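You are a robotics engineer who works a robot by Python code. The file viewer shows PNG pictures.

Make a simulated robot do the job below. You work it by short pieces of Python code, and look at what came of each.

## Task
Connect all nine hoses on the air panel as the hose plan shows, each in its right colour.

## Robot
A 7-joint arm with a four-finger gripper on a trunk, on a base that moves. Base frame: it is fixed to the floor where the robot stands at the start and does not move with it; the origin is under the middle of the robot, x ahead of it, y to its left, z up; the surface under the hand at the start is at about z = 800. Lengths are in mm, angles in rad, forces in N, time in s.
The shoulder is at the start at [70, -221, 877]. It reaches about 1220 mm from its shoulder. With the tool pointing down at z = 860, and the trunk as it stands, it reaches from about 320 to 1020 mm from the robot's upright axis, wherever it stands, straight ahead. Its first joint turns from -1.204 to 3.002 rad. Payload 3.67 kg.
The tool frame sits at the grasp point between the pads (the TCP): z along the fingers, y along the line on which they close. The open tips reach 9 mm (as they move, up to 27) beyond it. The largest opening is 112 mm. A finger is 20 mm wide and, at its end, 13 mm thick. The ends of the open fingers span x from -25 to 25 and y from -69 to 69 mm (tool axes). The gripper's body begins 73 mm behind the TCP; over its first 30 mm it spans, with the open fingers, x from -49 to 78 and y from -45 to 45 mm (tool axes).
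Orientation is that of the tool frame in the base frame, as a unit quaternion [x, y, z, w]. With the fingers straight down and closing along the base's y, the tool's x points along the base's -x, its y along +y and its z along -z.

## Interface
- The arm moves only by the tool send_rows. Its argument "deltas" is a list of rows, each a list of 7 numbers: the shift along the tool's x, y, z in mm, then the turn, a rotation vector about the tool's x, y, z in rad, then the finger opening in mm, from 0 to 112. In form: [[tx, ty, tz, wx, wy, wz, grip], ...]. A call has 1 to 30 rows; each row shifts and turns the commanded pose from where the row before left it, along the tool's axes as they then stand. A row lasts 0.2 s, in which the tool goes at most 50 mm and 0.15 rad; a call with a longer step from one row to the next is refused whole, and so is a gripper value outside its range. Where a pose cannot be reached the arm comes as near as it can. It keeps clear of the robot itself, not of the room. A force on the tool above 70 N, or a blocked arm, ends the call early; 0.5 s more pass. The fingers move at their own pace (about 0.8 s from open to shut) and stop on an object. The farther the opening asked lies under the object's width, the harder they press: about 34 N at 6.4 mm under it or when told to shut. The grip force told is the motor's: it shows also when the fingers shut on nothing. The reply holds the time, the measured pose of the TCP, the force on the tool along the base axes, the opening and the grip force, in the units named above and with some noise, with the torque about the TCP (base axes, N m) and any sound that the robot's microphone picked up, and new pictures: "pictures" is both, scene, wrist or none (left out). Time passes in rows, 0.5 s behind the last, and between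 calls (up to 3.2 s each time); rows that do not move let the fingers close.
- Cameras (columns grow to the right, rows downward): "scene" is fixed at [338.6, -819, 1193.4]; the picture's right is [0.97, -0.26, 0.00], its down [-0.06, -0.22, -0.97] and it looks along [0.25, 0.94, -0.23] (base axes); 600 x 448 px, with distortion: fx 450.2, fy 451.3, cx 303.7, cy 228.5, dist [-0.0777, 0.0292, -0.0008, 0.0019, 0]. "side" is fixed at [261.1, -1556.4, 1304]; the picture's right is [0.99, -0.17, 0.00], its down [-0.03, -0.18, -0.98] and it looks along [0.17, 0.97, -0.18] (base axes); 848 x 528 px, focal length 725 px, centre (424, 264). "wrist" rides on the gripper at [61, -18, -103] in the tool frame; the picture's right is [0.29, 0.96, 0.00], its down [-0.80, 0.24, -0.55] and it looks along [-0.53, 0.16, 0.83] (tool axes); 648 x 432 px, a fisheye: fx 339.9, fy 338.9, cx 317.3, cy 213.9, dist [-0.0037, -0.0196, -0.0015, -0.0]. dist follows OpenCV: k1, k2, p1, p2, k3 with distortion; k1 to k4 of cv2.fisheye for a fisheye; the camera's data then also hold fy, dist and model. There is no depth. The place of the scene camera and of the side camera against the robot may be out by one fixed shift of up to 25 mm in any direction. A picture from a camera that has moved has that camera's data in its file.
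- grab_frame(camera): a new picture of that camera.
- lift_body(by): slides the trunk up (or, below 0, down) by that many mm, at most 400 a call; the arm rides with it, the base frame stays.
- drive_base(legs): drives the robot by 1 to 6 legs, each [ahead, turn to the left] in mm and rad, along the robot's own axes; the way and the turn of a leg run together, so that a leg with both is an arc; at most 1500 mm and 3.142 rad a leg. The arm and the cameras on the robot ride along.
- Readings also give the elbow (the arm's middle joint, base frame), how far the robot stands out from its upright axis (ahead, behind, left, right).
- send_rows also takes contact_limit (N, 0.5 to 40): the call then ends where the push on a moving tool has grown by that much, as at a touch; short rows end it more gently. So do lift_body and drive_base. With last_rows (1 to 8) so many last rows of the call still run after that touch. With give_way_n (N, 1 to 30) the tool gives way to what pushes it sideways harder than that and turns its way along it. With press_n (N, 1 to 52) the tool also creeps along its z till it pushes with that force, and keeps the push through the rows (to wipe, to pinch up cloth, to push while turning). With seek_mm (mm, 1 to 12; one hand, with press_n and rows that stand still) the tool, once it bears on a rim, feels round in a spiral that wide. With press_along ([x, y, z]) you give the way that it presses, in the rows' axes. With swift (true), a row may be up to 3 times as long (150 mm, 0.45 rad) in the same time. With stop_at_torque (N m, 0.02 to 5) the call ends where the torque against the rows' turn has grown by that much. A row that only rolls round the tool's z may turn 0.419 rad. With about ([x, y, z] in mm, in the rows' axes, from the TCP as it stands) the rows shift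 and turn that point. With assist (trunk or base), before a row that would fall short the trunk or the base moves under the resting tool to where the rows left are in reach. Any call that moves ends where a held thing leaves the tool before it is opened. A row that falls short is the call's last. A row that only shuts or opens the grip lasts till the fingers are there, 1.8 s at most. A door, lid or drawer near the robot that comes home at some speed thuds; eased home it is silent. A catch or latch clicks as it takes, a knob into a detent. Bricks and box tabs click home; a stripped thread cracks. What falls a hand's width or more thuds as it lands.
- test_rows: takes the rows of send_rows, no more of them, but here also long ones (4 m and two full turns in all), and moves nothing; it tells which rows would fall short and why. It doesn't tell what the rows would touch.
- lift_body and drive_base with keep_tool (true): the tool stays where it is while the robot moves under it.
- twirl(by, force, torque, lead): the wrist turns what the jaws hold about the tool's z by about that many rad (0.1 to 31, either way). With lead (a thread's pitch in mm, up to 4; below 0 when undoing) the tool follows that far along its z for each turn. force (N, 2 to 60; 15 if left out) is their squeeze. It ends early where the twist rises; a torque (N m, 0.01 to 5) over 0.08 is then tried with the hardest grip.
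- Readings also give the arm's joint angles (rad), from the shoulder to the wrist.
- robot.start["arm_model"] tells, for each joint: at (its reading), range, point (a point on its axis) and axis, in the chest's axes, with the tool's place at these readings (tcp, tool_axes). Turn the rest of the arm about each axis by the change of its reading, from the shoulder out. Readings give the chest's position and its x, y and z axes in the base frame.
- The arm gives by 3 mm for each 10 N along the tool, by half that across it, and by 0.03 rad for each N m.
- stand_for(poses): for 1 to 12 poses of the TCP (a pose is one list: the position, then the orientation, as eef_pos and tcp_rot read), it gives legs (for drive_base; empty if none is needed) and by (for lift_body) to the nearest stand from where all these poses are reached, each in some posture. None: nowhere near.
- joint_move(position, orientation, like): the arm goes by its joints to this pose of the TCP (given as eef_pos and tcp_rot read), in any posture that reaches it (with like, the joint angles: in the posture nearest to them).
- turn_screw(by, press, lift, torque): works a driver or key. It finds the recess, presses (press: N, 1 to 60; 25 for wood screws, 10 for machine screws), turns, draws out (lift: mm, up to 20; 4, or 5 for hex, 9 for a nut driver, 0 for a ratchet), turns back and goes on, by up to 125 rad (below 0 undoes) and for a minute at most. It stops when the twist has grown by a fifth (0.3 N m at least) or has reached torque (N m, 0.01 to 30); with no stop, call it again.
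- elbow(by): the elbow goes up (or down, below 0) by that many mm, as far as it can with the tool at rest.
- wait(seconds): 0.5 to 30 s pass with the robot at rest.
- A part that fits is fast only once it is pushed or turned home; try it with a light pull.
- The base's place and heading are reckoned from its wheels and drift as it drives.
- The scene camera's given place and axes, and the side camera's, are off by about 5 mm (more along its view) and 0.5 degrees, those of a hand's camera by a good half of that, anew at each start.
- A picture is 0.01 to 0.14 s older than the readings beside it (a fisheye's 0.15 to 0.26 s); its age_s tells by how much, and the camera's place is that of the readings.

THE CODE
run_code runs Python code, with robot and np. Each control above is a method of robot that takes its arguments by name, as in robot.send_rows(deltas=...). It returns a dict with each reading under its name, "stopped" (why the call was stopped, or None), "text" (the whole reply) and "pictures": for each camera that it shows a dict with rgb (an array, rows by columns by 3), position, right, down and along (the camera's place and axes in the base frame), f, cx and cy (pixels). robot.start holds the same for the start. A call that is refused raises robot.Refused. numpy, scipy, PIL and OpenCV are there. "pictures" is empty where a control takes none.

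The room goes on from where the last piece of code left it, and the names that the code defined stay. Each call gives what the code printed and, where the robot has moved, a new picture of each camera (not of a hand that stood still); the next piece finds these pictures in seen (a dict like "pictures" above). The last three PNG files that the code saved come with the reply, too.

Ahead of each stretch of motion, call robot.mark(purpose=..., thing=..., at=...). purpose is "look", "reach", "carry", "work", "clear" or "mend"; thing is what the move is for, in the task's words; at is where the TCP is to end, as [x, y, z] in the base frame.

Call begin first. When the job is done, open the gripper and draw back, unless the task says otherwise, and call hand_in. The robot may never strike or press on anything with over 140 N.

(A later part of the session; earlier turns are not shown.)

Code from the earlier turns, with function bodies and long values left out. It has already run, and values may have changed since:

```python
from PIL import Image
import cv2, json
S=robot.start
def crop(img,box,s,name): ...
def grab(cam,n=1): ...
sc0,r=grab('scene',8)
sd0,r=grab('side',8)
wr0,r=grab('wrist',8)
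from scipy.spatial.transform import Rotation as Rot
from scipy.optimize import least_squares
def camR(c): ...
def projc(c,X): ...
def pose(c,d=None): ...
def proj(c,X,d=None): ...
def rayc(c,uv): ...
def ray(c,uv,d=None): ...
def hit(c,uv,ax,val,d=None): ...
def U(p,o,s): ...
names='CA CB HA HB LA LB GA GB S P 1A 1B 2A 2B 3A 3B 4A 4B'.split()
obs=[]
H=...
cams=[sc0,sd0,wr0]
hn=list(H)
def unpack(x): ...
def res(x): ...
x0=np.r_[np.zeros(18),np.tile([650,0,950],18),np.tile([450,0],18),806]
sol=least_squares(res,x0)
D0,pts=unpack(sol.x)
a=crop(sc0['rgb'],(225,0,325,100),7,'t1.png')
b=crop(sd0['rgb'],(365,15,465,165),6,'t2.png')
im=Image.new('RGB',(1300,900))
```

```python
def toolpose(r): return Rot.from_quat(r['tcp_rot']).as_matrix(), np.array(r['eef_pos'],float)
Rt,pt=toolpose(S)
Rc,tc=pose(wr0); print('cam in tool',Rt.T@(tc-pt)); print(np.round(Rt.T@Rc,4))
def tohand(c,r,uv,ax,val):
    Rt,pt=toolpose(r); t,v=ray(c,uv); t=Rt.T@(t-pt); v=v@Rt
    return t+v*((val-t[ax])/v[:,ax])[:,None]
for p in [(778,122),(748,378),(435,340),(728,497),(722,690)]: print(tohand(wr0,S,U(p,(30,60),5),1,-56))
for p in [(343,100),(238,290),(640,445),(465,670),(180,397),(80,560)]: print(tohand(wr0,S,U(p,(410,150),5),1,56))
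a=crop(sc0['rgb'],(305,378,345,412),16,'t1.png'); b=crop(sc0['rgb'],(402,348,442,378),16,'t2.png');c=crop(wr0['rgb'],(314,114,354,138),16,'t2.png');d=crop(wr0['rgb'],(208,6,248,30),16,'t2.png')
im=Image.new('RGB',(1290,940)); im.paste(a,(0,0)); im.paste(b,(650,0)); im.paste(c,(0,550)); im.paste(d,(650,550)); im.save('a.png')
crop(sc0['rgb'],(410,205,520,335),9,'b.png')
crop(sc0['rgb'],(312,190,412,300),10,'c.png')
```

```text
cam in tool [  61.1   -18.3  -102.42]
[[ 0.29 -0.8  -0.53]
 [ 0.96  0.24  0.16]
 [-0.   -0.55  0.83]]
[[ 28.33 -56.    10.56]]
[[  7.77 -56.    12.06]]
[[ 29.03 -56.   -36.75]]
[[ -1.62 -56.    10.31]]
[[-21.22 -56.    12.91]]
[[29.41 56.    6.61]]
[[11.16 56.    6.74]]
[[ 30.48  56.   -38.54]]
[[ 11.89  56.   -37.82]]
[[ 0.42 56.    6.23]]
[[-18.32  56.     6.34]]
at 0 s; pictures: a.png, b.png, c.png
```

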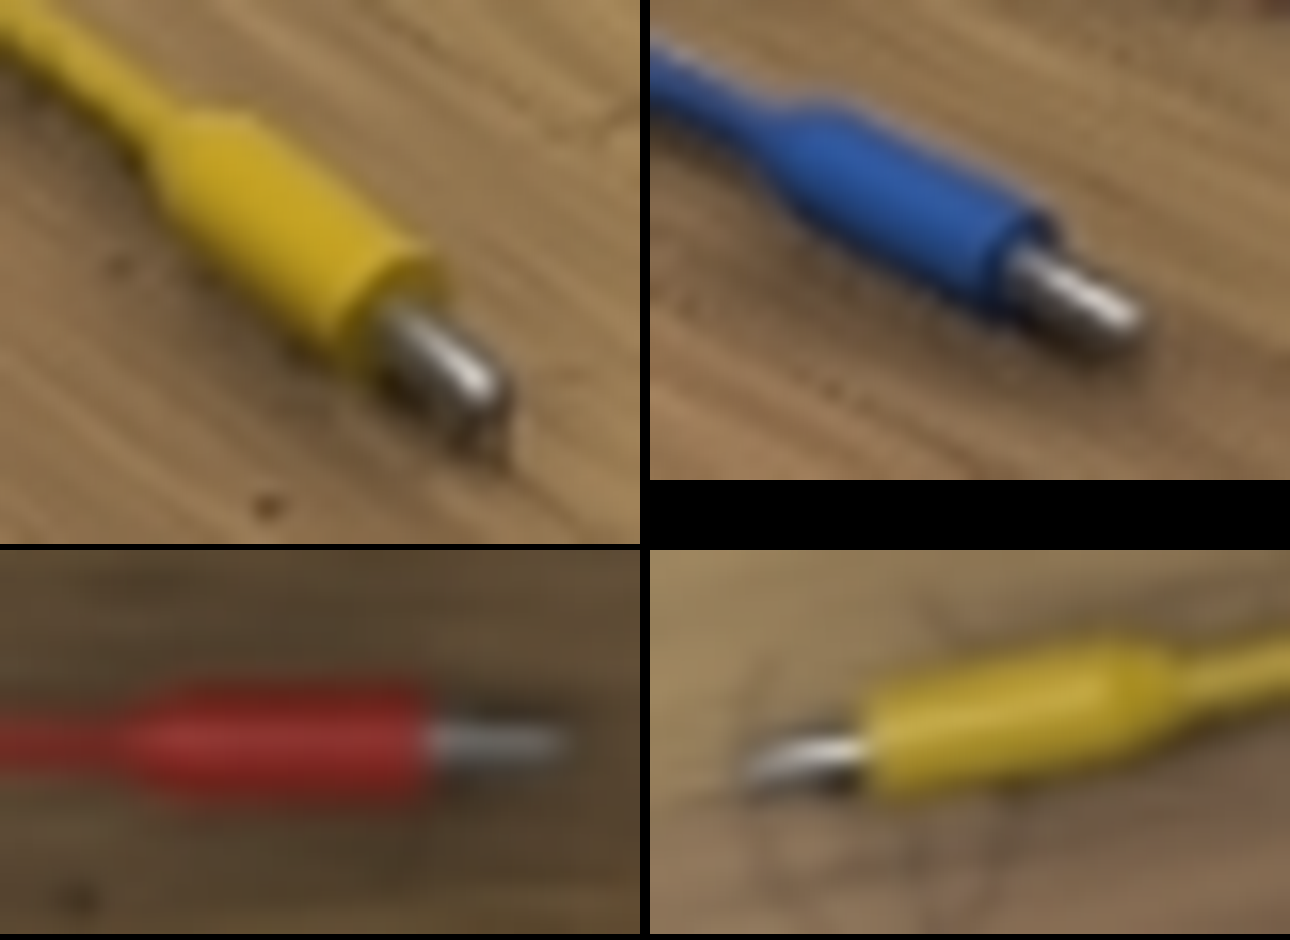

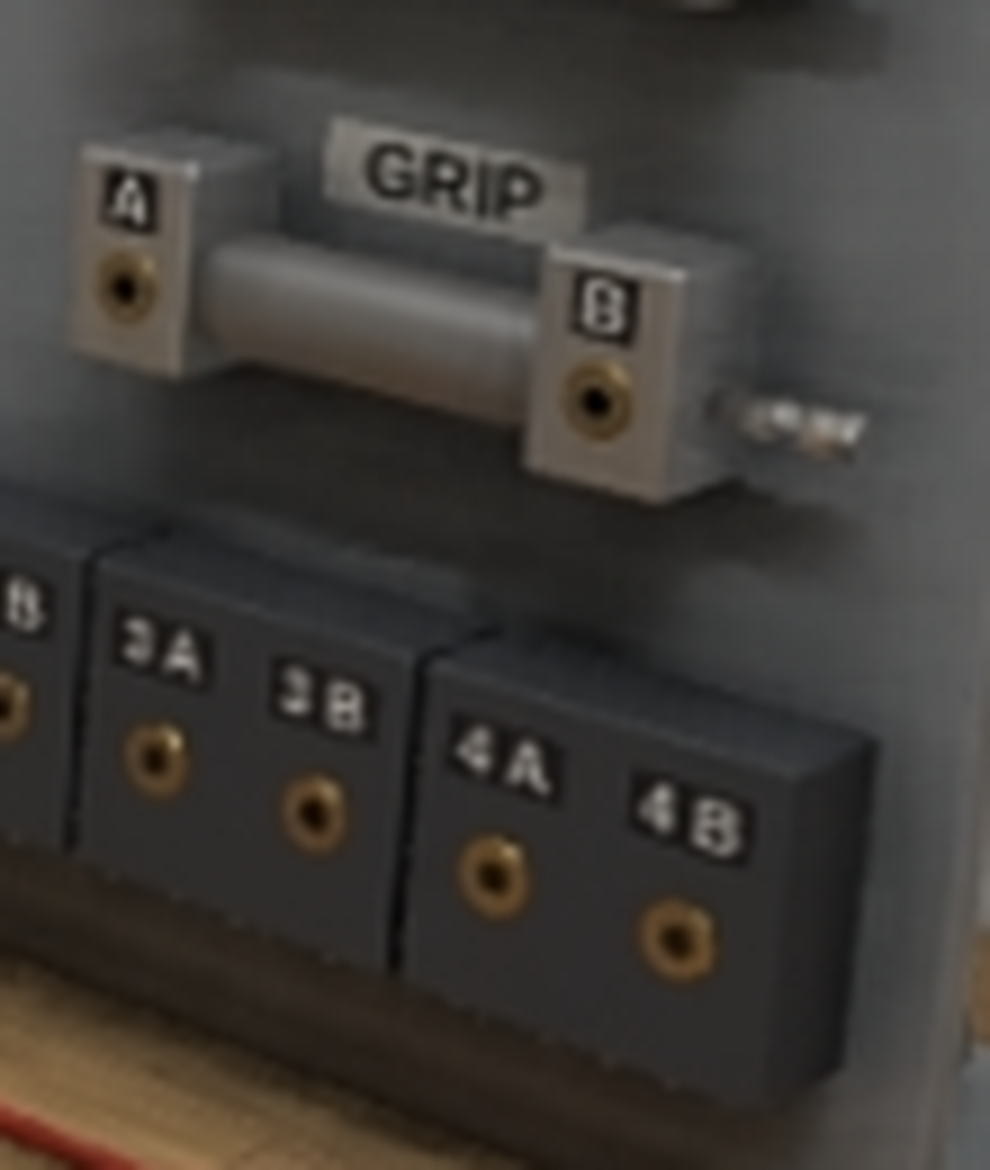

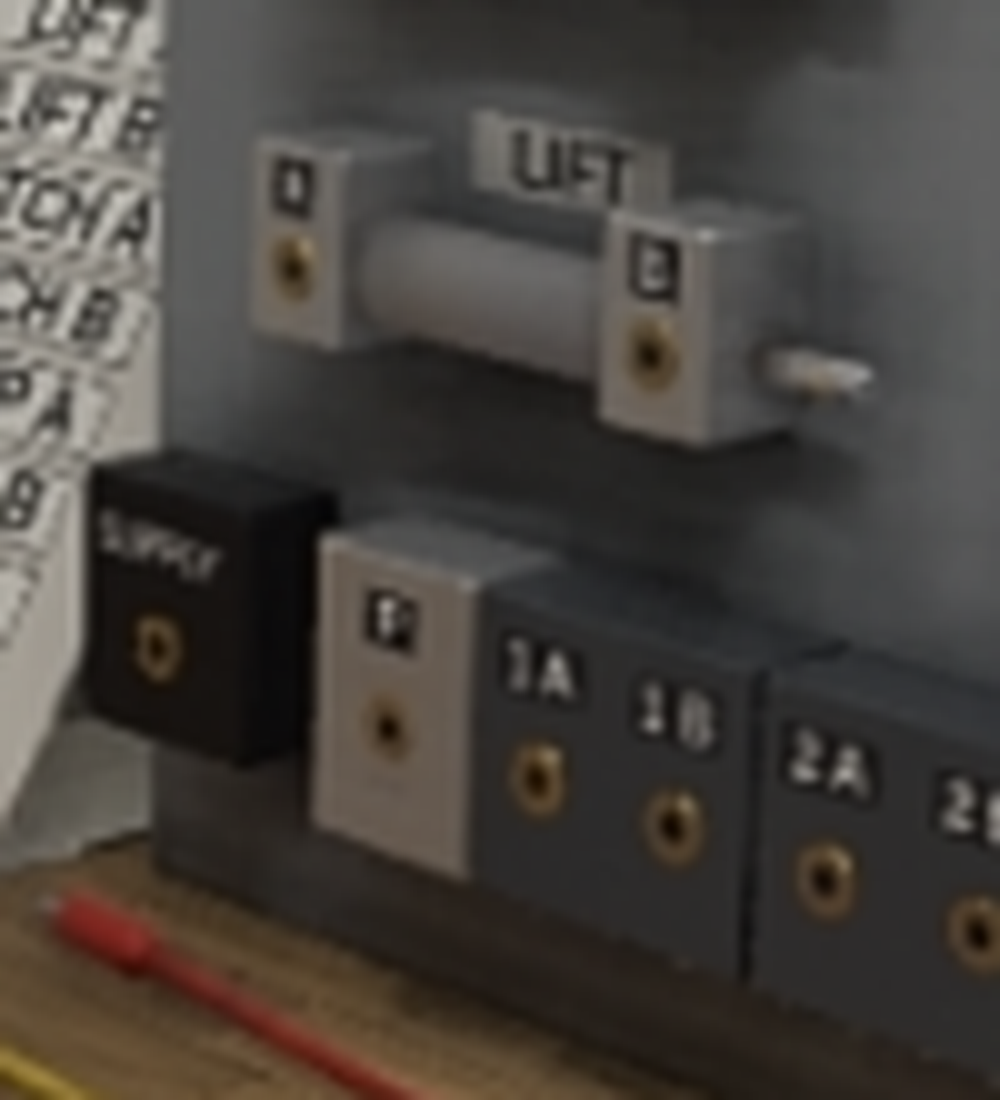

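```python
PP=np.array([pts[n] for n in names]); c=PP.mean(0)
u,s_,vt=np.linalg.svd((PP-c)[:,:2]); Sx=np.r_[vt[0],0]; Sx*=np.sign(-Sx[1]); Zv=np.array([0,0,1.]); Wv=np.cross(Zv,Sx)
W0=c@Wv; print(Sx,Wv,W0,np.degrees(np.arctan2(Wv[1],Wv[0])))
def toP(p): p=np.array(p,float); return np.stack([p@Sx,p@Wv-W0,p@Zv],-1)
def frP(q): q=np.array(q,float); return q[...,0:1]*Sx+(q[...,1:2]+W0)*Wv+q[...,2:3]*Zv
for n in pts: print(n,toP(pts[n]),end='; ')
def hitplane(c,uv,n,val,d=None):
    t,v=ray(c,uv,d); return t+v*((val-t@n)/(v@n))[:,None]
print()
for nm,p in [('GB tl',(553,245)),('GB tr',(688,272)),('GB br',(662,503)),('4B tr',(790,780)),('4B br',(765,1110))]:
    print(nm,toP(hitplane(sc0,U(p,(410,205),9),Wv,W0,D0[0])))
# table corners
for p in [(36,142),(700,758),(530,55),(1260,755),(1438,643),(850,183),(915,190)]:
    print(p,toP(hit(sc0,U(p,(100,230),4),2,797.4,D0[0])))
Rt,pt=toolpose(S)
def g(c,d,uv,y): 
    t,v=ray(c,uv,d); t=Rt.T@(t-pt); v=v@Rt; return (t+v*((y-t[1])/v[:,1])[:,None])[0]
for nm,p,y in [('tip near R',(510,565),-62),('tip near L',(322,563),-62),('tip far L',(243,600),56),('box br',(543,233),-18),('box tr',(543,103),-18),('box far bottom',(522,248),18),('cam',(65,85),-18),('cam',(103,157),-18),('cam',(160,27),-18),('body br',(490,215),-45),('body bl',(295,215),-45)]:
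    print(nm,g(sc0,D0[0],U(p,(225,0),7),y))
for nm,p,y in [('tip near R',(414,820),-62),('box br',(449,563),-18),('box tr',(449,467),-18),('ball R',(433,178),0),('ball top',(325,64),0),('flange R',(402,360),0),('cam',(96,477),-18),('cam',(126,522),-18)]:
    print(nm,g(sd0,D0[1],U(p,(365,15),6),y))
```

```text
[ 0.39 -0.92  0.  ] [ 0.92  0.39 -0.  ] 674.9125734779352 22.957854280998628
CA [ 138.17    0.33 1067.05]; CB [ 249.      0.21 1066.7 ]; HA [ 370.95   -1.85 1067.65]; HB [ 479.69    0.52 1066.54]; LA [138.04   0.17 971.59]; LB [249.03   0.08 971.64]; GA [371.39  -1.96 972.15]; GB [479.83   0.35 971.73]; S [ 92.29   0.19 870.69]; P [172.97  -0.04 871.35]; 1A [220.03   0.45 871.31]; 1B [260.69   0.28 871.65]; 2A [303.     0.18 871.72]; 2B [343.7   -0.4  871.58]; 3A [386.07  -0.76 871.84]; 3B [424.52   1.01 870.98]; 4A [467.88   0.28 871.4 ]; 4B [507.35   0.97 871.13]; Rr [450.09 -52.12 803.88]; Rl [ 97.08 -17.95 803.88]; Y1r [389.91 -85.34 803.88]; Y1l [-124.04  -85.61  803.88]; B1r [ 473.5  -130.07  803.88]; B1l [ -42.05 -107.91  803.88]; B2r [ 191.11 -157.2   803.88]; B2l [-325.29 -157.9   803.88]; B3r [ 332.85 -173.93  803.88]; B3l [-181.64 -204.6   803.88]; Y2r [ 239.29 -234.    803.88]; Y2l [-276.19 -228.27  803.88]; Y3r [ 444.52 -309.48  803.88]; Y3l [ -71.08 -272.54  803.88]; B4r [ 272.8  -336.89  803.88]; B4l [-241.53 -311.24  803.88]; Y4r [ 178.   -353.95  803.88]; Y4l [-336.59 -352.65  803.88]; 
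GB tl [[468.    -0.   999.68]]
GB tr [[ 496.2    -0.   1000.02]]
GB br [[495.54  -0.   955.23]]
4B tr [[526.72  -0.   909.34]]
4B br [[529.3    0.   843.81]]
(36, 142) [[-383.89 -389.91  797.4 ]]
(700, 758) [[ 444.73 -393.82  797.4 ]]
(530, 55) [[-374.67   -3.08  797.4 ]]
(1260, 755) [[ 559.6  -245.21  797.4 ]]
(1438, 643) [[ 559.25 -141.85  797.4 ]]
(850, 183) [[ 25.66   7.86 797.4 ]]
(915, 190) [[ 61.4   32.06 797.4 ]]
tip near R [-23.53 -62.    11.72]
tip near L [ 27.81 -62.    12.02]
tip far L [29.61 56.   12.9 ]
box br [-44.35 -18.   -81.51]
box tr [ -44.4   -18.   -115.72]
box far bottom [-47.48  18.   -83.82]
cam [  87.35  -18.   -114.11]
cam [ 77.65 -18.   -96.28]
cam [  61.53  -18.   -129.94]
body br [-22.6  -45.   -80.48]
body bl [ 30.53 -45.   -78.34]
tip near R [-22.09 -62.    12.7 ]
box br [-43.76 -18.   -81.45]
box tr [ -43.82  -18.   -116.56]
ball R [ -41.33    0.   -222.72]
ball top [  -0.74    0.   -262.8 ]
flange R [ -29.34    0.   -156.66]
cam [  88.78  -18.   -112.43]
cam [ 77.88 -18.   -96.23]
at 0 s; pictures: none, as the robot has not moved
```

```python
AM=S['arm_model']; q0=np.array(AM['at']); JP=np.array(AM['point']); JA=np.array(AM['axis']); JA/=np.linalg.norm(JA,axis=1)[:,None]; JR=np.array(AM['range'])
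chest=np.array(S['chest position'])
def fk(q,ch=None):
    ch=chest if ch is None else ch
    R=np.eye(3); t=np.zeros(3); P=[];A=[]
    for i in range(7):
        P.append(R@JP[i]+t+ch); A.append(R@JA[i])
        Ri=Rot.from_rotvec(JA[i]*(q[i]-q0[i])).as_matrix()
        t=t+R@(JP[i]-Ri@JP[i]); R=R@Ri
    return R@np.array(AM['tool_axes']).T, R@np.array(AM['tcp'])+t+ch, np.array(P),np.array(A)
def ikstep(q,R,p,ch=None,it=30):
    q=q.copy()
    for k in range(it):
        Rf,pf,P,A=fk(q,ch); e=np.r_[(p-pf)/300,Rot.from_matrix(R@Rf.T).as_rotvec()]
        if np.linalg.norm(e)<1e-4: break
        J=np.vstack([np.cross(A,pf-P).T/300,A.T]); w=np.ones(7)
        for _ in range(3):
            dq=w*((J*w).T@np.linalg.solve((J*w)@(J*w).T+1e-3*np.eye(6),e))
            bad=((q+dq<JR[:,0])|(q+dq>JR[:,1]))&(w>0)
            if not bad.any(): break
            w[bad]=0
        q=np.clip(q+dq*min(1,.3/np.abs(dq).max()),JR[:,0],JR[:,1])
    return q,np.linalg.norm(e)
def dirv(a): # heading in panel frame, deg: 0 = into panel, +90 = left (-s), -90 = right (+s)
    a=np.radians(a); return np.cos(a)*Wv-np.sin(a)*Sx
def RH(a,beta=17):
    d=dirv(a); b=np.radians(beta); z=d*np.cos(b)-Zv*np.sin(b); x=d*np.sin(b)+Zv*np.cos(b)
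    return np.stack([x,np.cross(z,x),z],1)
def RV(a,th=0):
    d=dirv(a); b=np.radians(th); z=-Zv*np.cos(b)+d*np.sin(b); x=-d*np.cos(b)-Zv*np.sin(b)
    return np.stack([x,np.cross(z,x),z],1)
CMD=dict(R=toolpose(S)[0],p=toolpose(S)[1],g=112.)
def rows_from(poses,R=None,p=None):
    R=CMD['R'] if R is None else R; p=CMD['p'] if p is None else p; out=[]
    for Rn,pn,g in poses:
        out.append([float(v) for v in np.r_[R.T@(pn-p),Rot.from_matrix(R.T@Rn).as_rotvec(),g]]); R,p=Rn,pn
    return out
for nm,R,p in [('Rr',RH(-85),frP([420,-55,830])),('P',RH(0),frP([173,-50,897])),('Y4r',RH(-90),frP([150,-354,830])),('left',RH(90),frP([-100,-100,830])),('4B',RH(0),frP([507,-50,897]))]:
    print(nm,robot.test_rows(deltas=rows_from([(R,p,30)]))['text'])
    q=q0.copy(); Ra,pa=CMD['R'],CMD['p']; rv=Rot.from_matrix(Ra.T@R).as_rotvec()
    for t in np.linspace(0,1,20): q,e=ikstep(q,Ra@Rot.from_rotvec(rv*t).as_matrix(),pa+(p-pa)*t)
    print(q,round(e,4),toP(fk(q)[2][3]))
```

```text
Rr every row is in reach
[ 2.44  0.01  0.57  1.95 -1.64 -1.6  -0.59] 0.0 [ 358.13 -357.88 1253.3 ]
P every row is in reach
[2.5  0.34 0.88 2.37 0.48 1.02 2.25] 0.0 [ 488.99 -461.75 1264.89]
Y4r every row is in reach
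[ 2.64 -0.24  1.14  2.36 -0.91 -1.77 -0.04] 0.0 [ 185.25 -401.06 1305.16]
left every row is in reach
[ 2.16  0.18  1.    1.99  0.93 -0.51  0.87] 0.0001 [ 459.78 -314.54 1148.98]
4B every row is in reach
[2.53 0.99 0.61 2.2  0.35 0.48 1.72] 0.0001 [ 698.11 -679.1  1106.92]
at 0 s; pictures: scene, wrist, side
```

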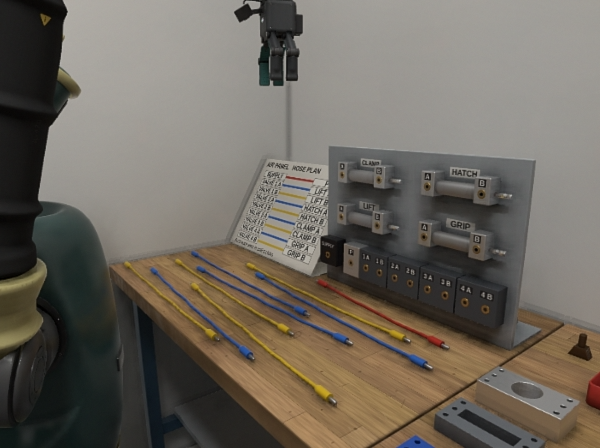

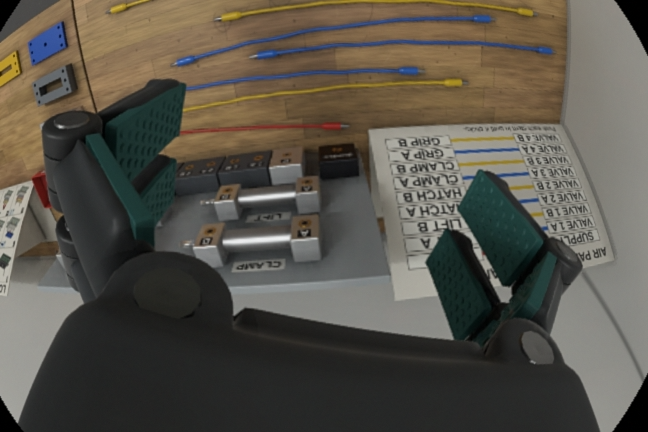

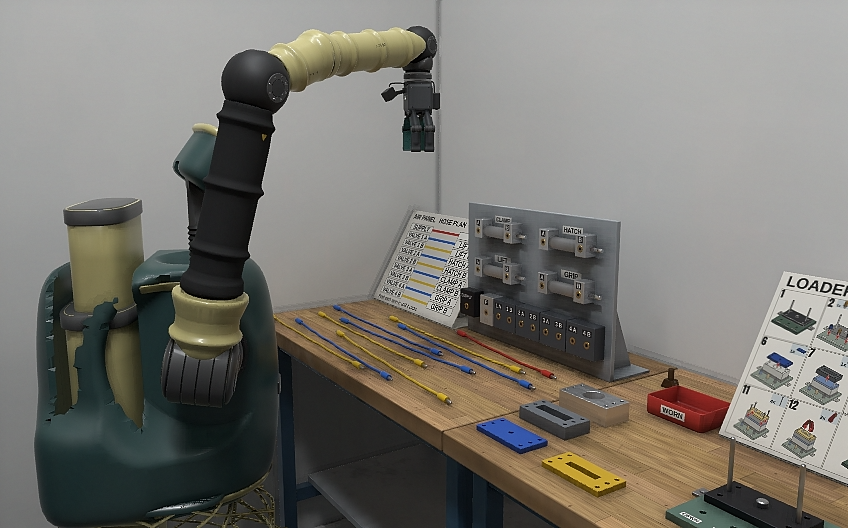

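```python
from scipy.interpolate import CubicSpline, PchipInterpolator
from scipy.spatial.transform import RotationSpline
LOG=[]; LAST={'r':S}
def plan(wps,v=42,w=0.125,nmin=2,ease=True):
    """wps: list of (R,p,g); smooth path from the commanded pose through them"""
    Rs=[CMD['R']]+[x[0] for x in wps]; ps=np.array([CMD['p']]+[x[1] for x in wps]); gs=np.array([CMD['g']]+[x[2] for x in wps],float)
    rr=Rot.from_matrix(np.array(Rs))
    d=np.maximum(np.linalg.norm(np.diff(ps,axis=0),axis=1)/v,(rr[:-1].inv()*rr[1:]).magnitude()/w)+1e-3
    t=np.r_[0,np.cumsum(d)]
    fp=PchipInterpolator(t,toP(ps)) if len(t)>2 else (lambda x:toP(ps[0])+np.outer(x/t[-1],toP(ps[1])-toP(ps[0])))
    qs=rr.as_quat()
    for i in range(1,len(qs)):
        if qs[i]@qs[i-1]<0: qs[i]*=-1
    if len(t)>2:
        fq=PchipInterpolator(t,qs); fr=lambda x:Rot.from_quat(fq(x))
    else:
        rv=(rr[0].inv()*rr[1]).as_rotvec(); fr=lambda x:rr[0]*Rot.from_rotvec(np.outer(x/t[-1],rv))
    x=np.linspace(0,t[-1],400); Px=fp(x); Rx=fr(x)
    L=np.r_[0,np.cumsum(np.maximum(np.linalg.norm(np.diff(Px,axis=0),axis=1)/v,(Rx[:-1].inv()*Rx[1:]).magnitude()/w)+1e-7)]
    n=max(nmin,int(np.ceil(L[-1]+(1.6 if ease else 0))))
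    sp=np.ones(n)
    if ease and n>=3: sp[0]=sp[-1]=.4
    if ease and n>=6: sp[1]=sp[-2]=.8
    xs=np.interp(np.cumsum(sp)/sp.sum()*L[-1],L,x); xs[-1]=t[-1]
    return [(R,frP(p),float(np.interp(a,t,gs))) for R,p,a in zip(fr(xs).as_matrix(),fp(xs),xs)]
def show(r):
    R,p=toolpose(r); e=Rot.from_matrix(R@CMD['R'].T).as_rotvec()
    B=np.array([Sx,Wv,Zv])
    print('P',toP(p),'err',B@(p-CMD['p']),'rot mrad',np.round(B@e*1000),'F',B@np.array(r['force']),'gap',r['finger_gap'],r['grasp_force'],'| q',np.array(r['joint angles']),'stopped:',r['stopped'])
    for l in r['text'].split('\n'):
        if l.split(':')[0] not in ('clock','eef_pos','tcp_rot','force','ft_torque','finger_gap','grasp_force','joint angles','elbow','trunk travel left (down, up)','robot x, y, heading','stands out','chest position','chest axes'): print('   >',l)
def send(poses,test=True,quiet=False,**kw):
    rows=rows_from(poses)
    if test:
        tt=robot.test_rows(deltas=rows[:30])['text']
        if 'every row is in reach' not in tt: print('NOT SENT',tt); raise RuntimeError(tt)
    for i in range(0,len(rows),30):
        r=robot.send_rows(deltas=rows[i:i+30],**kw); LAST['r']=r; LOG.append(r)
        k=min(i+30,len(rows))-1
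        if r['stopped']:
            CMD['R'],CMD['p']=toolpose(r); CMD['g']=poses[k][2]; break
        CMD['R'],CMD['p'],CMD['g']=poses[k]
    if not quiet: show(r)
    return r
def go(wps,purpose=None,thing=None,v=42,w=0.125,nmin=2,hold=0,**kw):
    poses=plan(wps,v,w,nmin); poses+= [poses[-1]]*hold
    if purpose: robot.mark(purpose=purpose,thing=thing,at=[float(a) for a in wps[-1][1]])
    return send(poses,**kw)
def snap(n=4):
    o={c:grab(c,n)[0] for c in ('scene','side','wrist')}; o['r']=LAST['r']; SN.append(o); return o
SN=[dict(scene=sc0,side=sd0,wrist=wr0,r=S)]
r=go([(RH(-82,25),frP([385,-85,905]),32)],'reach','red hose, right plug',hold=1)
o=snap(); print(r['text'])
crop(o['wrist']['rgb'],(0,0,648,432),2.2,'a.png')
```

```text
P [381.95 -87.57 903.9 ] err [-3.05 -2.57 -1.1 ] rot mrad [ 1.  2. -0.] F [-0.64  0.27  0.6 ] gap 32.3 0.0 | q [ 2.55  0.14  0.73  2.02 -1.57 -1.63 -0.72] stopped: None
   > joints allow a turn about the tool's z of: [3.665, -2.269]
clock: 5.2
eef_pos: [689.8, -122.6, 903.9]
tcp_rot: [0.734, -0.416, 0.467, 0.264]
force: [0.0, 0.7, 0.6]
ft_torque: [0.0, 0.0, 0.01]
finger_gap: 32.3
grasp_force: 0.0
joint angles: [2.548, 0.145, 0.731, 2.016, -1.567, -1.632, -0.716]
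elbow: [382.0, -272.1, 1288.8]
joints allow a turn about the tool's z of: [3.665, -2.269]
trunk travel left (down, up): [-325.0, 515.0]
robot x, y, heading: [2.6, -0.9, -0.004]
stands out: [734.0, 280.0, 300.0, 360.0]
chest position: [0.6, 1.1, 877.6]
chest axes: [[1.0, 0.0, -0.0001], [0.0, 1.0, 0.0001], [0.0001, -0.0001, 1.0]]
at 5 s; pictures: scene, wrist, side, a.png
```

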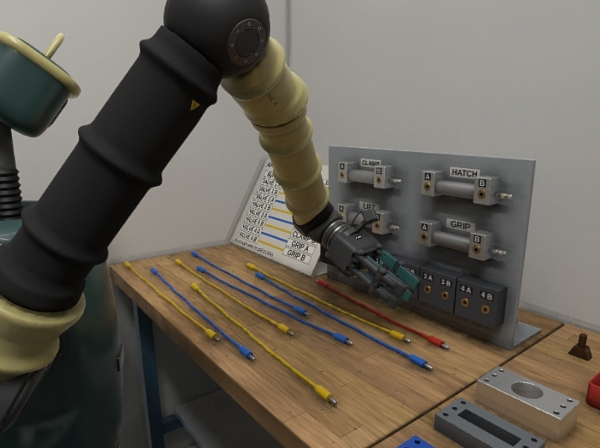

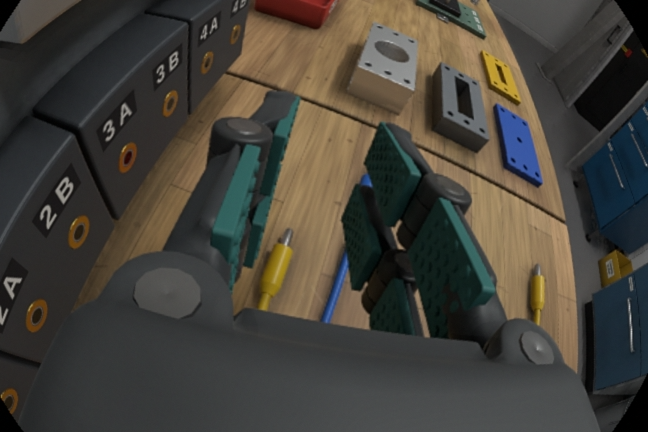

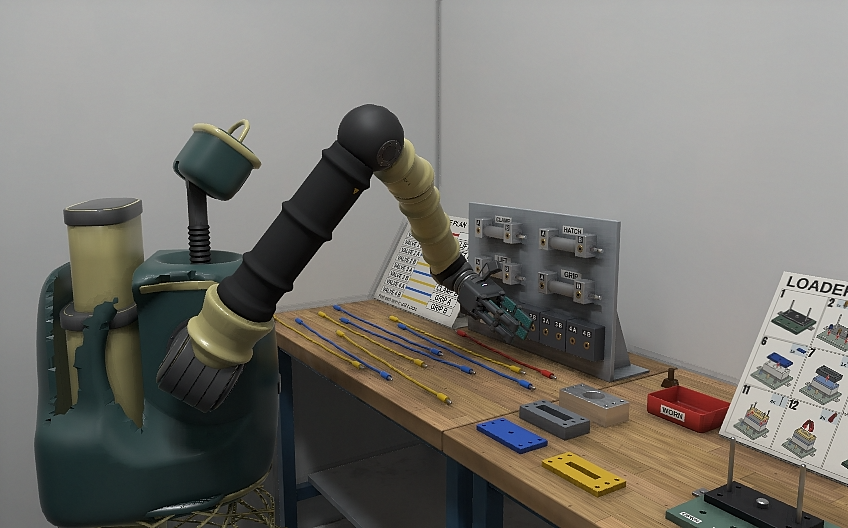

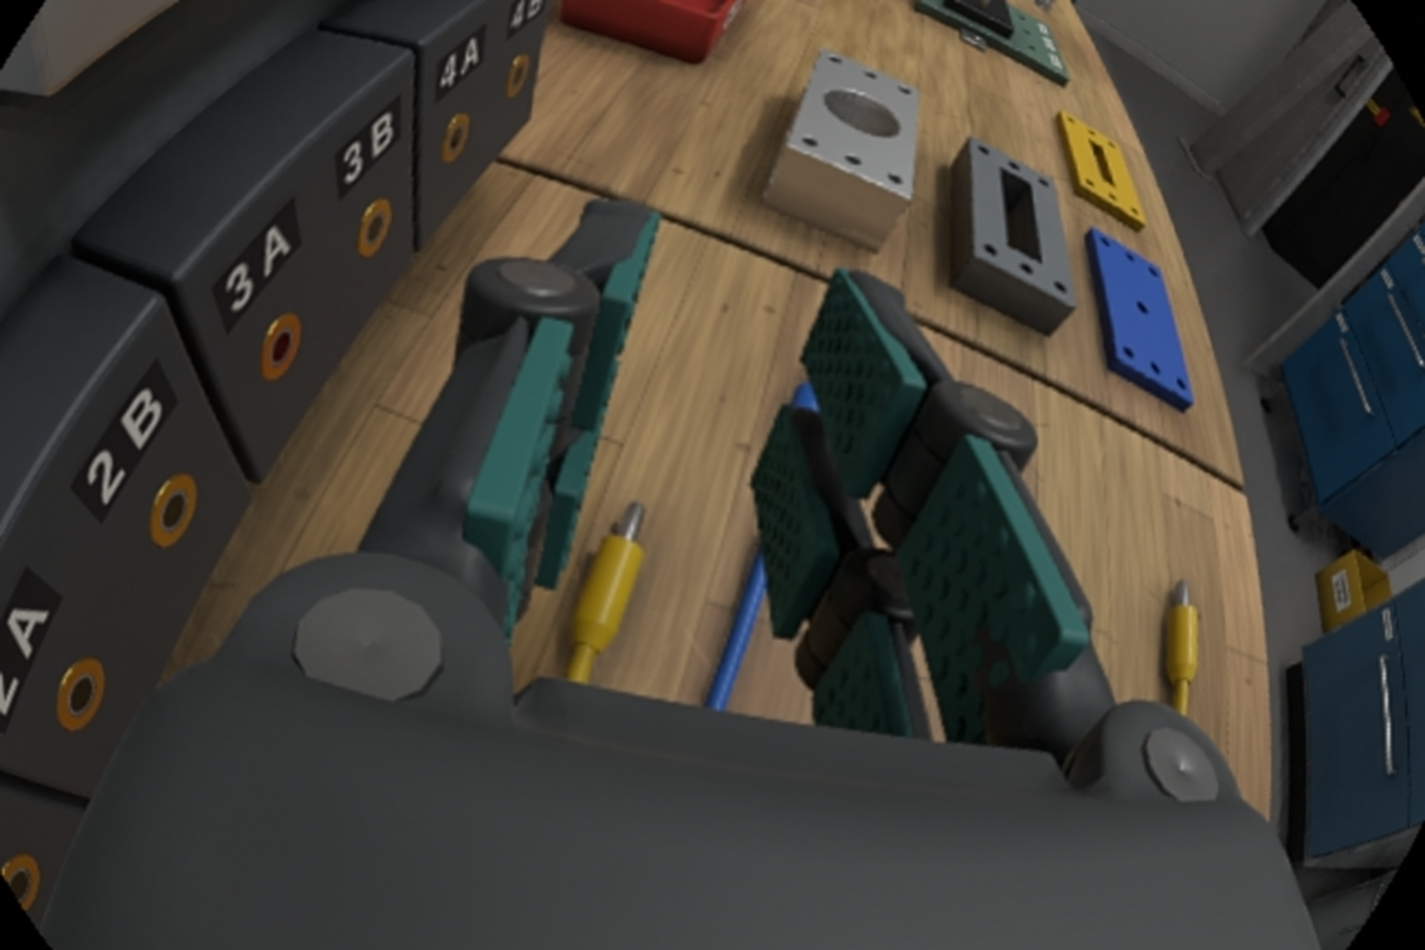

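```python
from scipy import ndimage as ndi
def rectify(c,d,org,e1,e2,half=(14,14),res=.2):
    a=np.arange(-half[0],half[0]+1e-6,res); b=np.arange(-half[1],half[1]+1e-6,res)
    A,B=np.meshgrid(a,b); X=org+A[...,None]*e1+B[...,None]*e2
    uv=proj(c,X.reshape(-1,3),d).reshape(A.shape+(2,)).astype(np.float32)
    return cv2.remap(c['rgb'],uv[...,0],uv[...,1],cv2.INTER_CUBIC),A,B
def ringfind(c,d,p,half=16,rin=4.3,rout=7.0):
    im,A,B=rectify(c,d,p,Sx,-Zv,(half,half),.2); f=im.astype(np.float32)
    sat=(f[...,0]-f[...,2])/(f[...,0]+f[...,2]+25); sat=np.clip(sat,-0.05,0.42)
    k=np.arange(-9.4,9.41,.2); r=np.hypot(*np.meshgrid(k,k))
    T=ndi.gaussian_filter(((r>rin)&(r<rout)).astype(np.float32),2.5)
    m=cv2.matchTemplate(sat,T,cv2.TM_CCOEFF_NORMED); j,i=np.unravel_index(m.argmax(),m.shape)
    a=A[0,i+len(k)//2]; b=B[j+len(k)//2,0]
    vis=im.copy(); cv2.circle(vis,(i+len(k)//2,j+len(k)//2),int(rout/.2),(0,255,0),1)
    X=p+a*Sx-b*Zv
    return proj(c,X,d)[0],float(m.max()),(a,-b),vis
tiles=[]
for n in ['2A','2B','3A','3B','4A','4B']:
    uv,sc_,off,vis=ringfind(o['wrist'],None,pts[n],20); print(n,uv*2.2+1.1,round(sc_,2),np.array(off)); tiles.append(vis)
Image.fromarray(np.hstack(tiles)).save('a.png')
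crop(o['wrist']['rgb'],(200,70,500,340),4.5,'b.png')
```

```text
2A [ 81.93 695.04] 0.85 [1.2 8.4]
2B [174.17 510.92] 0.86 [-0.6  9.6]
3A [281.34 347.11] 0.75 [-2.6 10. ]
3B [374.45 228.52] 0.79 [-0.   8.2]
4A [455.75 138.02] 0.74 [-3.4  9. ]
4B [517.31  76.2 ] 0.66 [-2.4  8.2]
at 5 s; pictures: a.png, b.png
```

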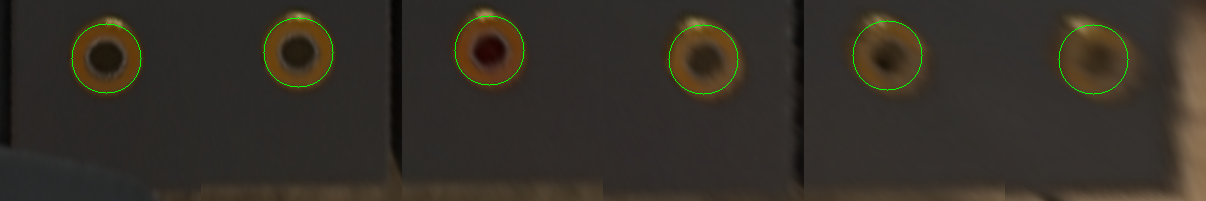

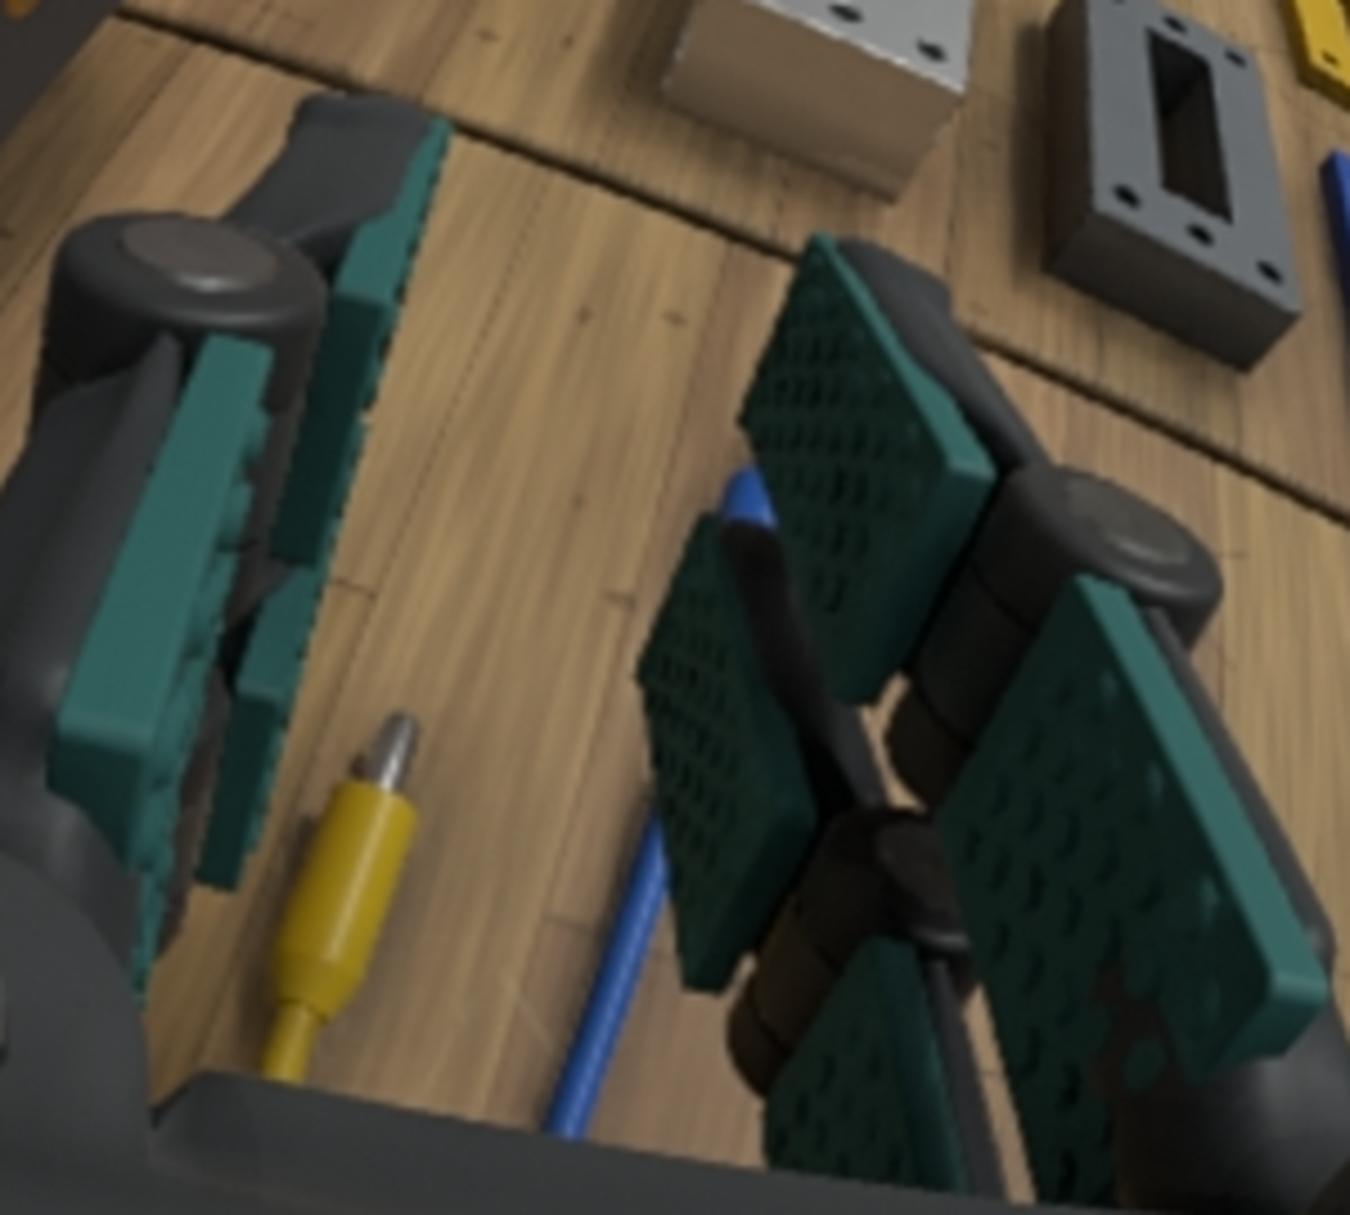

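```python
OBS=[]  # (cam dict, kind, name, uv, sigma)
for ci,n,uv in obs: OBS.append((cams[ci],['scene','side','wrist'][ci],n,uv,.4))
for n in ['2A','2B','3A','3B','4A','4B']:
    uv,sc_,off,vis=ringfind(o['wrist'],None,pts[n],20); OBS.append((o['wrist'],'wrist',n,uv,.6))
OBS.append((o['wrist'],'wrist','Y1r',U((342,893),(200,70),4.5),1.5)); OBS.append((o['wrist'],'wrist','Y3r',U((1183,640),(0,0),2.2),1.))
# pad corners: (cam, reading, xs, ys, tip/rear, open idx, uv)
PAD=[]
for xs,z,p in [(25,0,(778,122)),(5,0,(748,378)),(-5,0,(728,497)),(-25,0,(722,690)),(25,1,(435,340))]: PAD.append((wr0,S,xs,-56,z,0,U(p,(30,60),5)))
for xs,z,p in [(25,0,(343,100)),(5,0,(238,290)),(-5,0,(180,397)),(-25,0,(80,560)),(25,1,(640,445)),(5,1,(465,670))]: PAD.append((wr0,S,xs,56,z,0,U(p,(410,150),5)))
for xs,z,p in [(25,0,(812,238)),(5,0,(738,420)),(-5,0,(702,518)),(-25,0,(636,675)),(25,1,(950,468)),(-25,1,(686,988))]: PAD.append((o['wrist'],o['r'],xs,16.1,z,1,U(p,(200,70),4.5)))
for xs,z,p in [(25,0,(450,122)),(25,1,(388,302)),(5,1,(322,568)),(-5,1,(283,700)),(-25,1,(236,890))]: PAD.append((o['wrist'],o['r'],xs,-16.1,z,1,U(p,(200,70),4.5)))
def BA(verbose=True):
    global DC,PT,PX,VP
    wv=[]
    for c,k,n,uv,sg in OBS:
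        if k=='wrist' and not any(c is w for w in wv): wv.append(c)
    wi=lambda c:[i for i,w in enumerate(wv) if w is c][0]
    grp={}
    for c,k,n,uv,sg in OBS: grp.setdefault(id(c),[c,k,[],[],[]]); g_=grp[id(c)]; g_[2].append(n); g_[3].append(uv); g_[4].append(sg)
    def unp(x):
        dc=dict(scene=x[0:6],side=x[6:12],wrist=x[12:18]); ex=x[18:26]; o_=26; P_={}
        for i,n in enumerate(names): P_[n]=frP(x[o_+3*i:o_+3*i+3])
        o_+=54
        for i,n in enumerate(hn): P_[n]=frP(np.r_[x[o_+2*i:o_+2*i+2],ex[0]])
        o_+=36
        return dc,ex,P_,x[o_:].reshape(-1,6)
    def res(x):
        dc,ex,P_,vp=unp(x); r=[]
        for c,k,ns,uvs,sg in grp.values():
            d=dc[k]+(vp[wi(c)] if k=='wrist' else 0)
            r.append(((proj(c,np.array([P_[n] for n in ns]),d)-np.array(uvs))/np.array(sg)[:,None]).ravel())
        for c,rd,xs,ys,z,oi,uv in PAD:
            R,p=toolpose(rd); X=np.array([xs+np.sign(xs)*(ex[6] if abs(xs)>10 else -ex[6]),ys+np.sign(ys)*ex[4],ex[1+oi]-z*ex[3]])
            r.append((proj(c,R@X+p,dc['wrist'])[0]-uv)/1.2)
        s0=camR(sc0)@dc['scene'][:3]; s1=camR(sd0)@dc['side'][:3]
        r+=[(s0+s1)/2/12,(s0-s1)/7,dc['wrist'][:3]/3,dc['scene'][3:]/.008,dc['side'][3:]/.008,dc['wrist'][3:]/.005,(vp[:,:3]/.4).ravel(),(vp[:,3:]/.002).ravel(),[(ex[1]-9)/.7,ex[4]/.7,ex[6]/.5]]
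        Q=toP(np.array([P_[n] for n in names])); r.append((Q[:,1]-ex[5]-ex[7]*(Q[:,0]-300)/100)/.1)
        for idx in ([0,1,2,3],[4,5,6,7],list(range(8,18))): r.append((Q[idx,2]-Q[idx,2].mean())/.15)
        r.append((Q[:4,0]-Q[4:8,0])/.2)
        return np.concatenate(r)
    x0=np.r_[D0.ravel(),804,9,26,45,0,0,0,0,toP(PP).ravel(),np.array([toP(pts[n])[:2] for n in hn]).ravel(),np.zeros(6*len(wv))]
    sol=least_squares(res,x0,loss='soft_l1',f_scale=2,x_scale='jac'); DC,PX,PT,VP=unp(sol.x)
    if verbose:
        print('cost',sol.cost,len(sol.fun)-len(x0)); 
        for k in DC: print(k,DC[k][:3],DC[k][3:]*1000)
        print('sleeve z, tip112, tip32, padlen, dy, w0, dx, slope',PX); print(VP[:,:3])
        print('; '.join(n+str(np.round(toP(PT[n]),1)) for n in PT))
    return sol
sol=BA()
```

```text
cost 89.79926348434967 187
scene [-0.75  4.74 13.88] [-2.66 -0.91 -0.03]
side [-0.13  5.58 13.15] [ 1.47 -3.53  2.1 ]
wrist [-0.81  3.86  0.55] [ 3.45 -1.41 -0.37]
sleeve z, tip112, tip32, padlen, dy, w0, dx, slope [807.59   9.48  26.3   45.86   1.67   1.54  -0.49   0.19]
[[ 0.13 -0.04  0.02]
 [ 0.04 -0.13  0.04]]
CA[ 137.8    1.3 1069.9]; CB[ 247.9    1.4 1069.8]; HA[ 367.8    1.7 1069.9]; HB[ 478.     1.9 1069.8]; LA[137.8   1.2 974.9]; LB[247.9   1.4 974.9]; GA[367.8   1.7 974.9]; GB[478.    1.9 974.9]; S[ 92.2   1.1 875. ]; P[172.3   1.3 875. ]; 1A[219.2   1.4 875. ]; 1B[259.6   1.5 875. ]; 2A[301.5   1.5 875. ]; 2B[341.6   1.6 875. ]; 3A[383.7   1.7 875. ]; 3B[423.7   1.8 875. ]; 4A[466.1   1.9 875. ]; 4B[505.9   1.9 875. ]; Rr[448.2 -50.  807.6]; Rl[ 96.8 -16.8 807.6]; Y1r[388.3 -83.  807.6]; Y1l[-123.3  -84.4  807.6]; B1r[ 471.7 -127.7  807.6]; B1l[ -41.6 -106.5  807.6]; B2r[ 190.5 -155.2  807.6]; B2l[-323.9 -156.6  807.6]; B3r[ 331.6 -171.7  807.6]; B3l[-180.7 -202.9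  807.6]; Y2r[ 238.6 -231.7  807.6]; Y2l[-274.9 -226.6  807.6]; Y3r[ 443.2 -306.5  807.6]; Y3l[ -70.4 -270.6  807.6]; B4r[ 272.2 -334.2  807.6]; B4l[-240.  -309.4  807.6]; Y4r[ 177.8 -351.4  807.6]; Y4l[-334.4 -350.8  807.6]
at 5 s; pictures: none, as the robot has not moved
```

```python
from PIL import ImageDraw
def topview(c,kind,cen,half=(40,25),res=.1,z=807,grid=10):
    im,A,B=rectify(c,DC[kind],frP([cen[0],cen[1],z]),Sx,-Wv,half,res)
    I=Image.fromarray(im); dr=ImageDraw.Draw(I)
    for s in np.arange(np.ceil((cen[0]-half[0])/grid)*grid,cen[0]+half[0],grid):
        x=(s-cen[0]+half[0])/res; dr.line([(x,0),(x,8)],fill='white'); dr.text((x+2,8),str(int(s)),fill='white')
        for w in np.arange(np.ceil((cen[1]-half[1])/grid)*grid,cen[1]+half[1],grid):
            y=(cen[1]+half[1]-w)/res; dr.point([(x,y),(x+1,y),(x-1,y),(x,y+1),(x,y-1)],fill='white')
    for w in np.arange(np.ceil((cen[1]-half[1])/grid)*grid,cen[1]+half[1],grid):
        y=(cen[1]+half[1]-w)/res; dr.text((2,y-5),str(int(w)),fill='white')
    return I
def tile(ims,name,cols=2):
    w=max(i.width for i in ims); h=max(i.height for i in ims); n=len(ims)
    I=Image.new('RGB',((w+4)*min(cols,n),(h+4)*((n+cols-1)//cols)))
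    for k,i in enumerate(ims): I.paste(i,((k%cols)*(w+4),(k//cols)*(h+4)))
    I.save(name)
tile([topview(o['wrist'],'wrist',(390,-83)),topview(o['wrist'],'wrist',(445,-306)),topview(sc0,'scene',(390,-83)),topview(sc0,'scene',(450,-50))],'a.png')
topview(sc0,'scene',(100,-180),(480,230),.6,804,50).save('b.png')
```

```text
at 5 s; pictures: a.png, b.png
```

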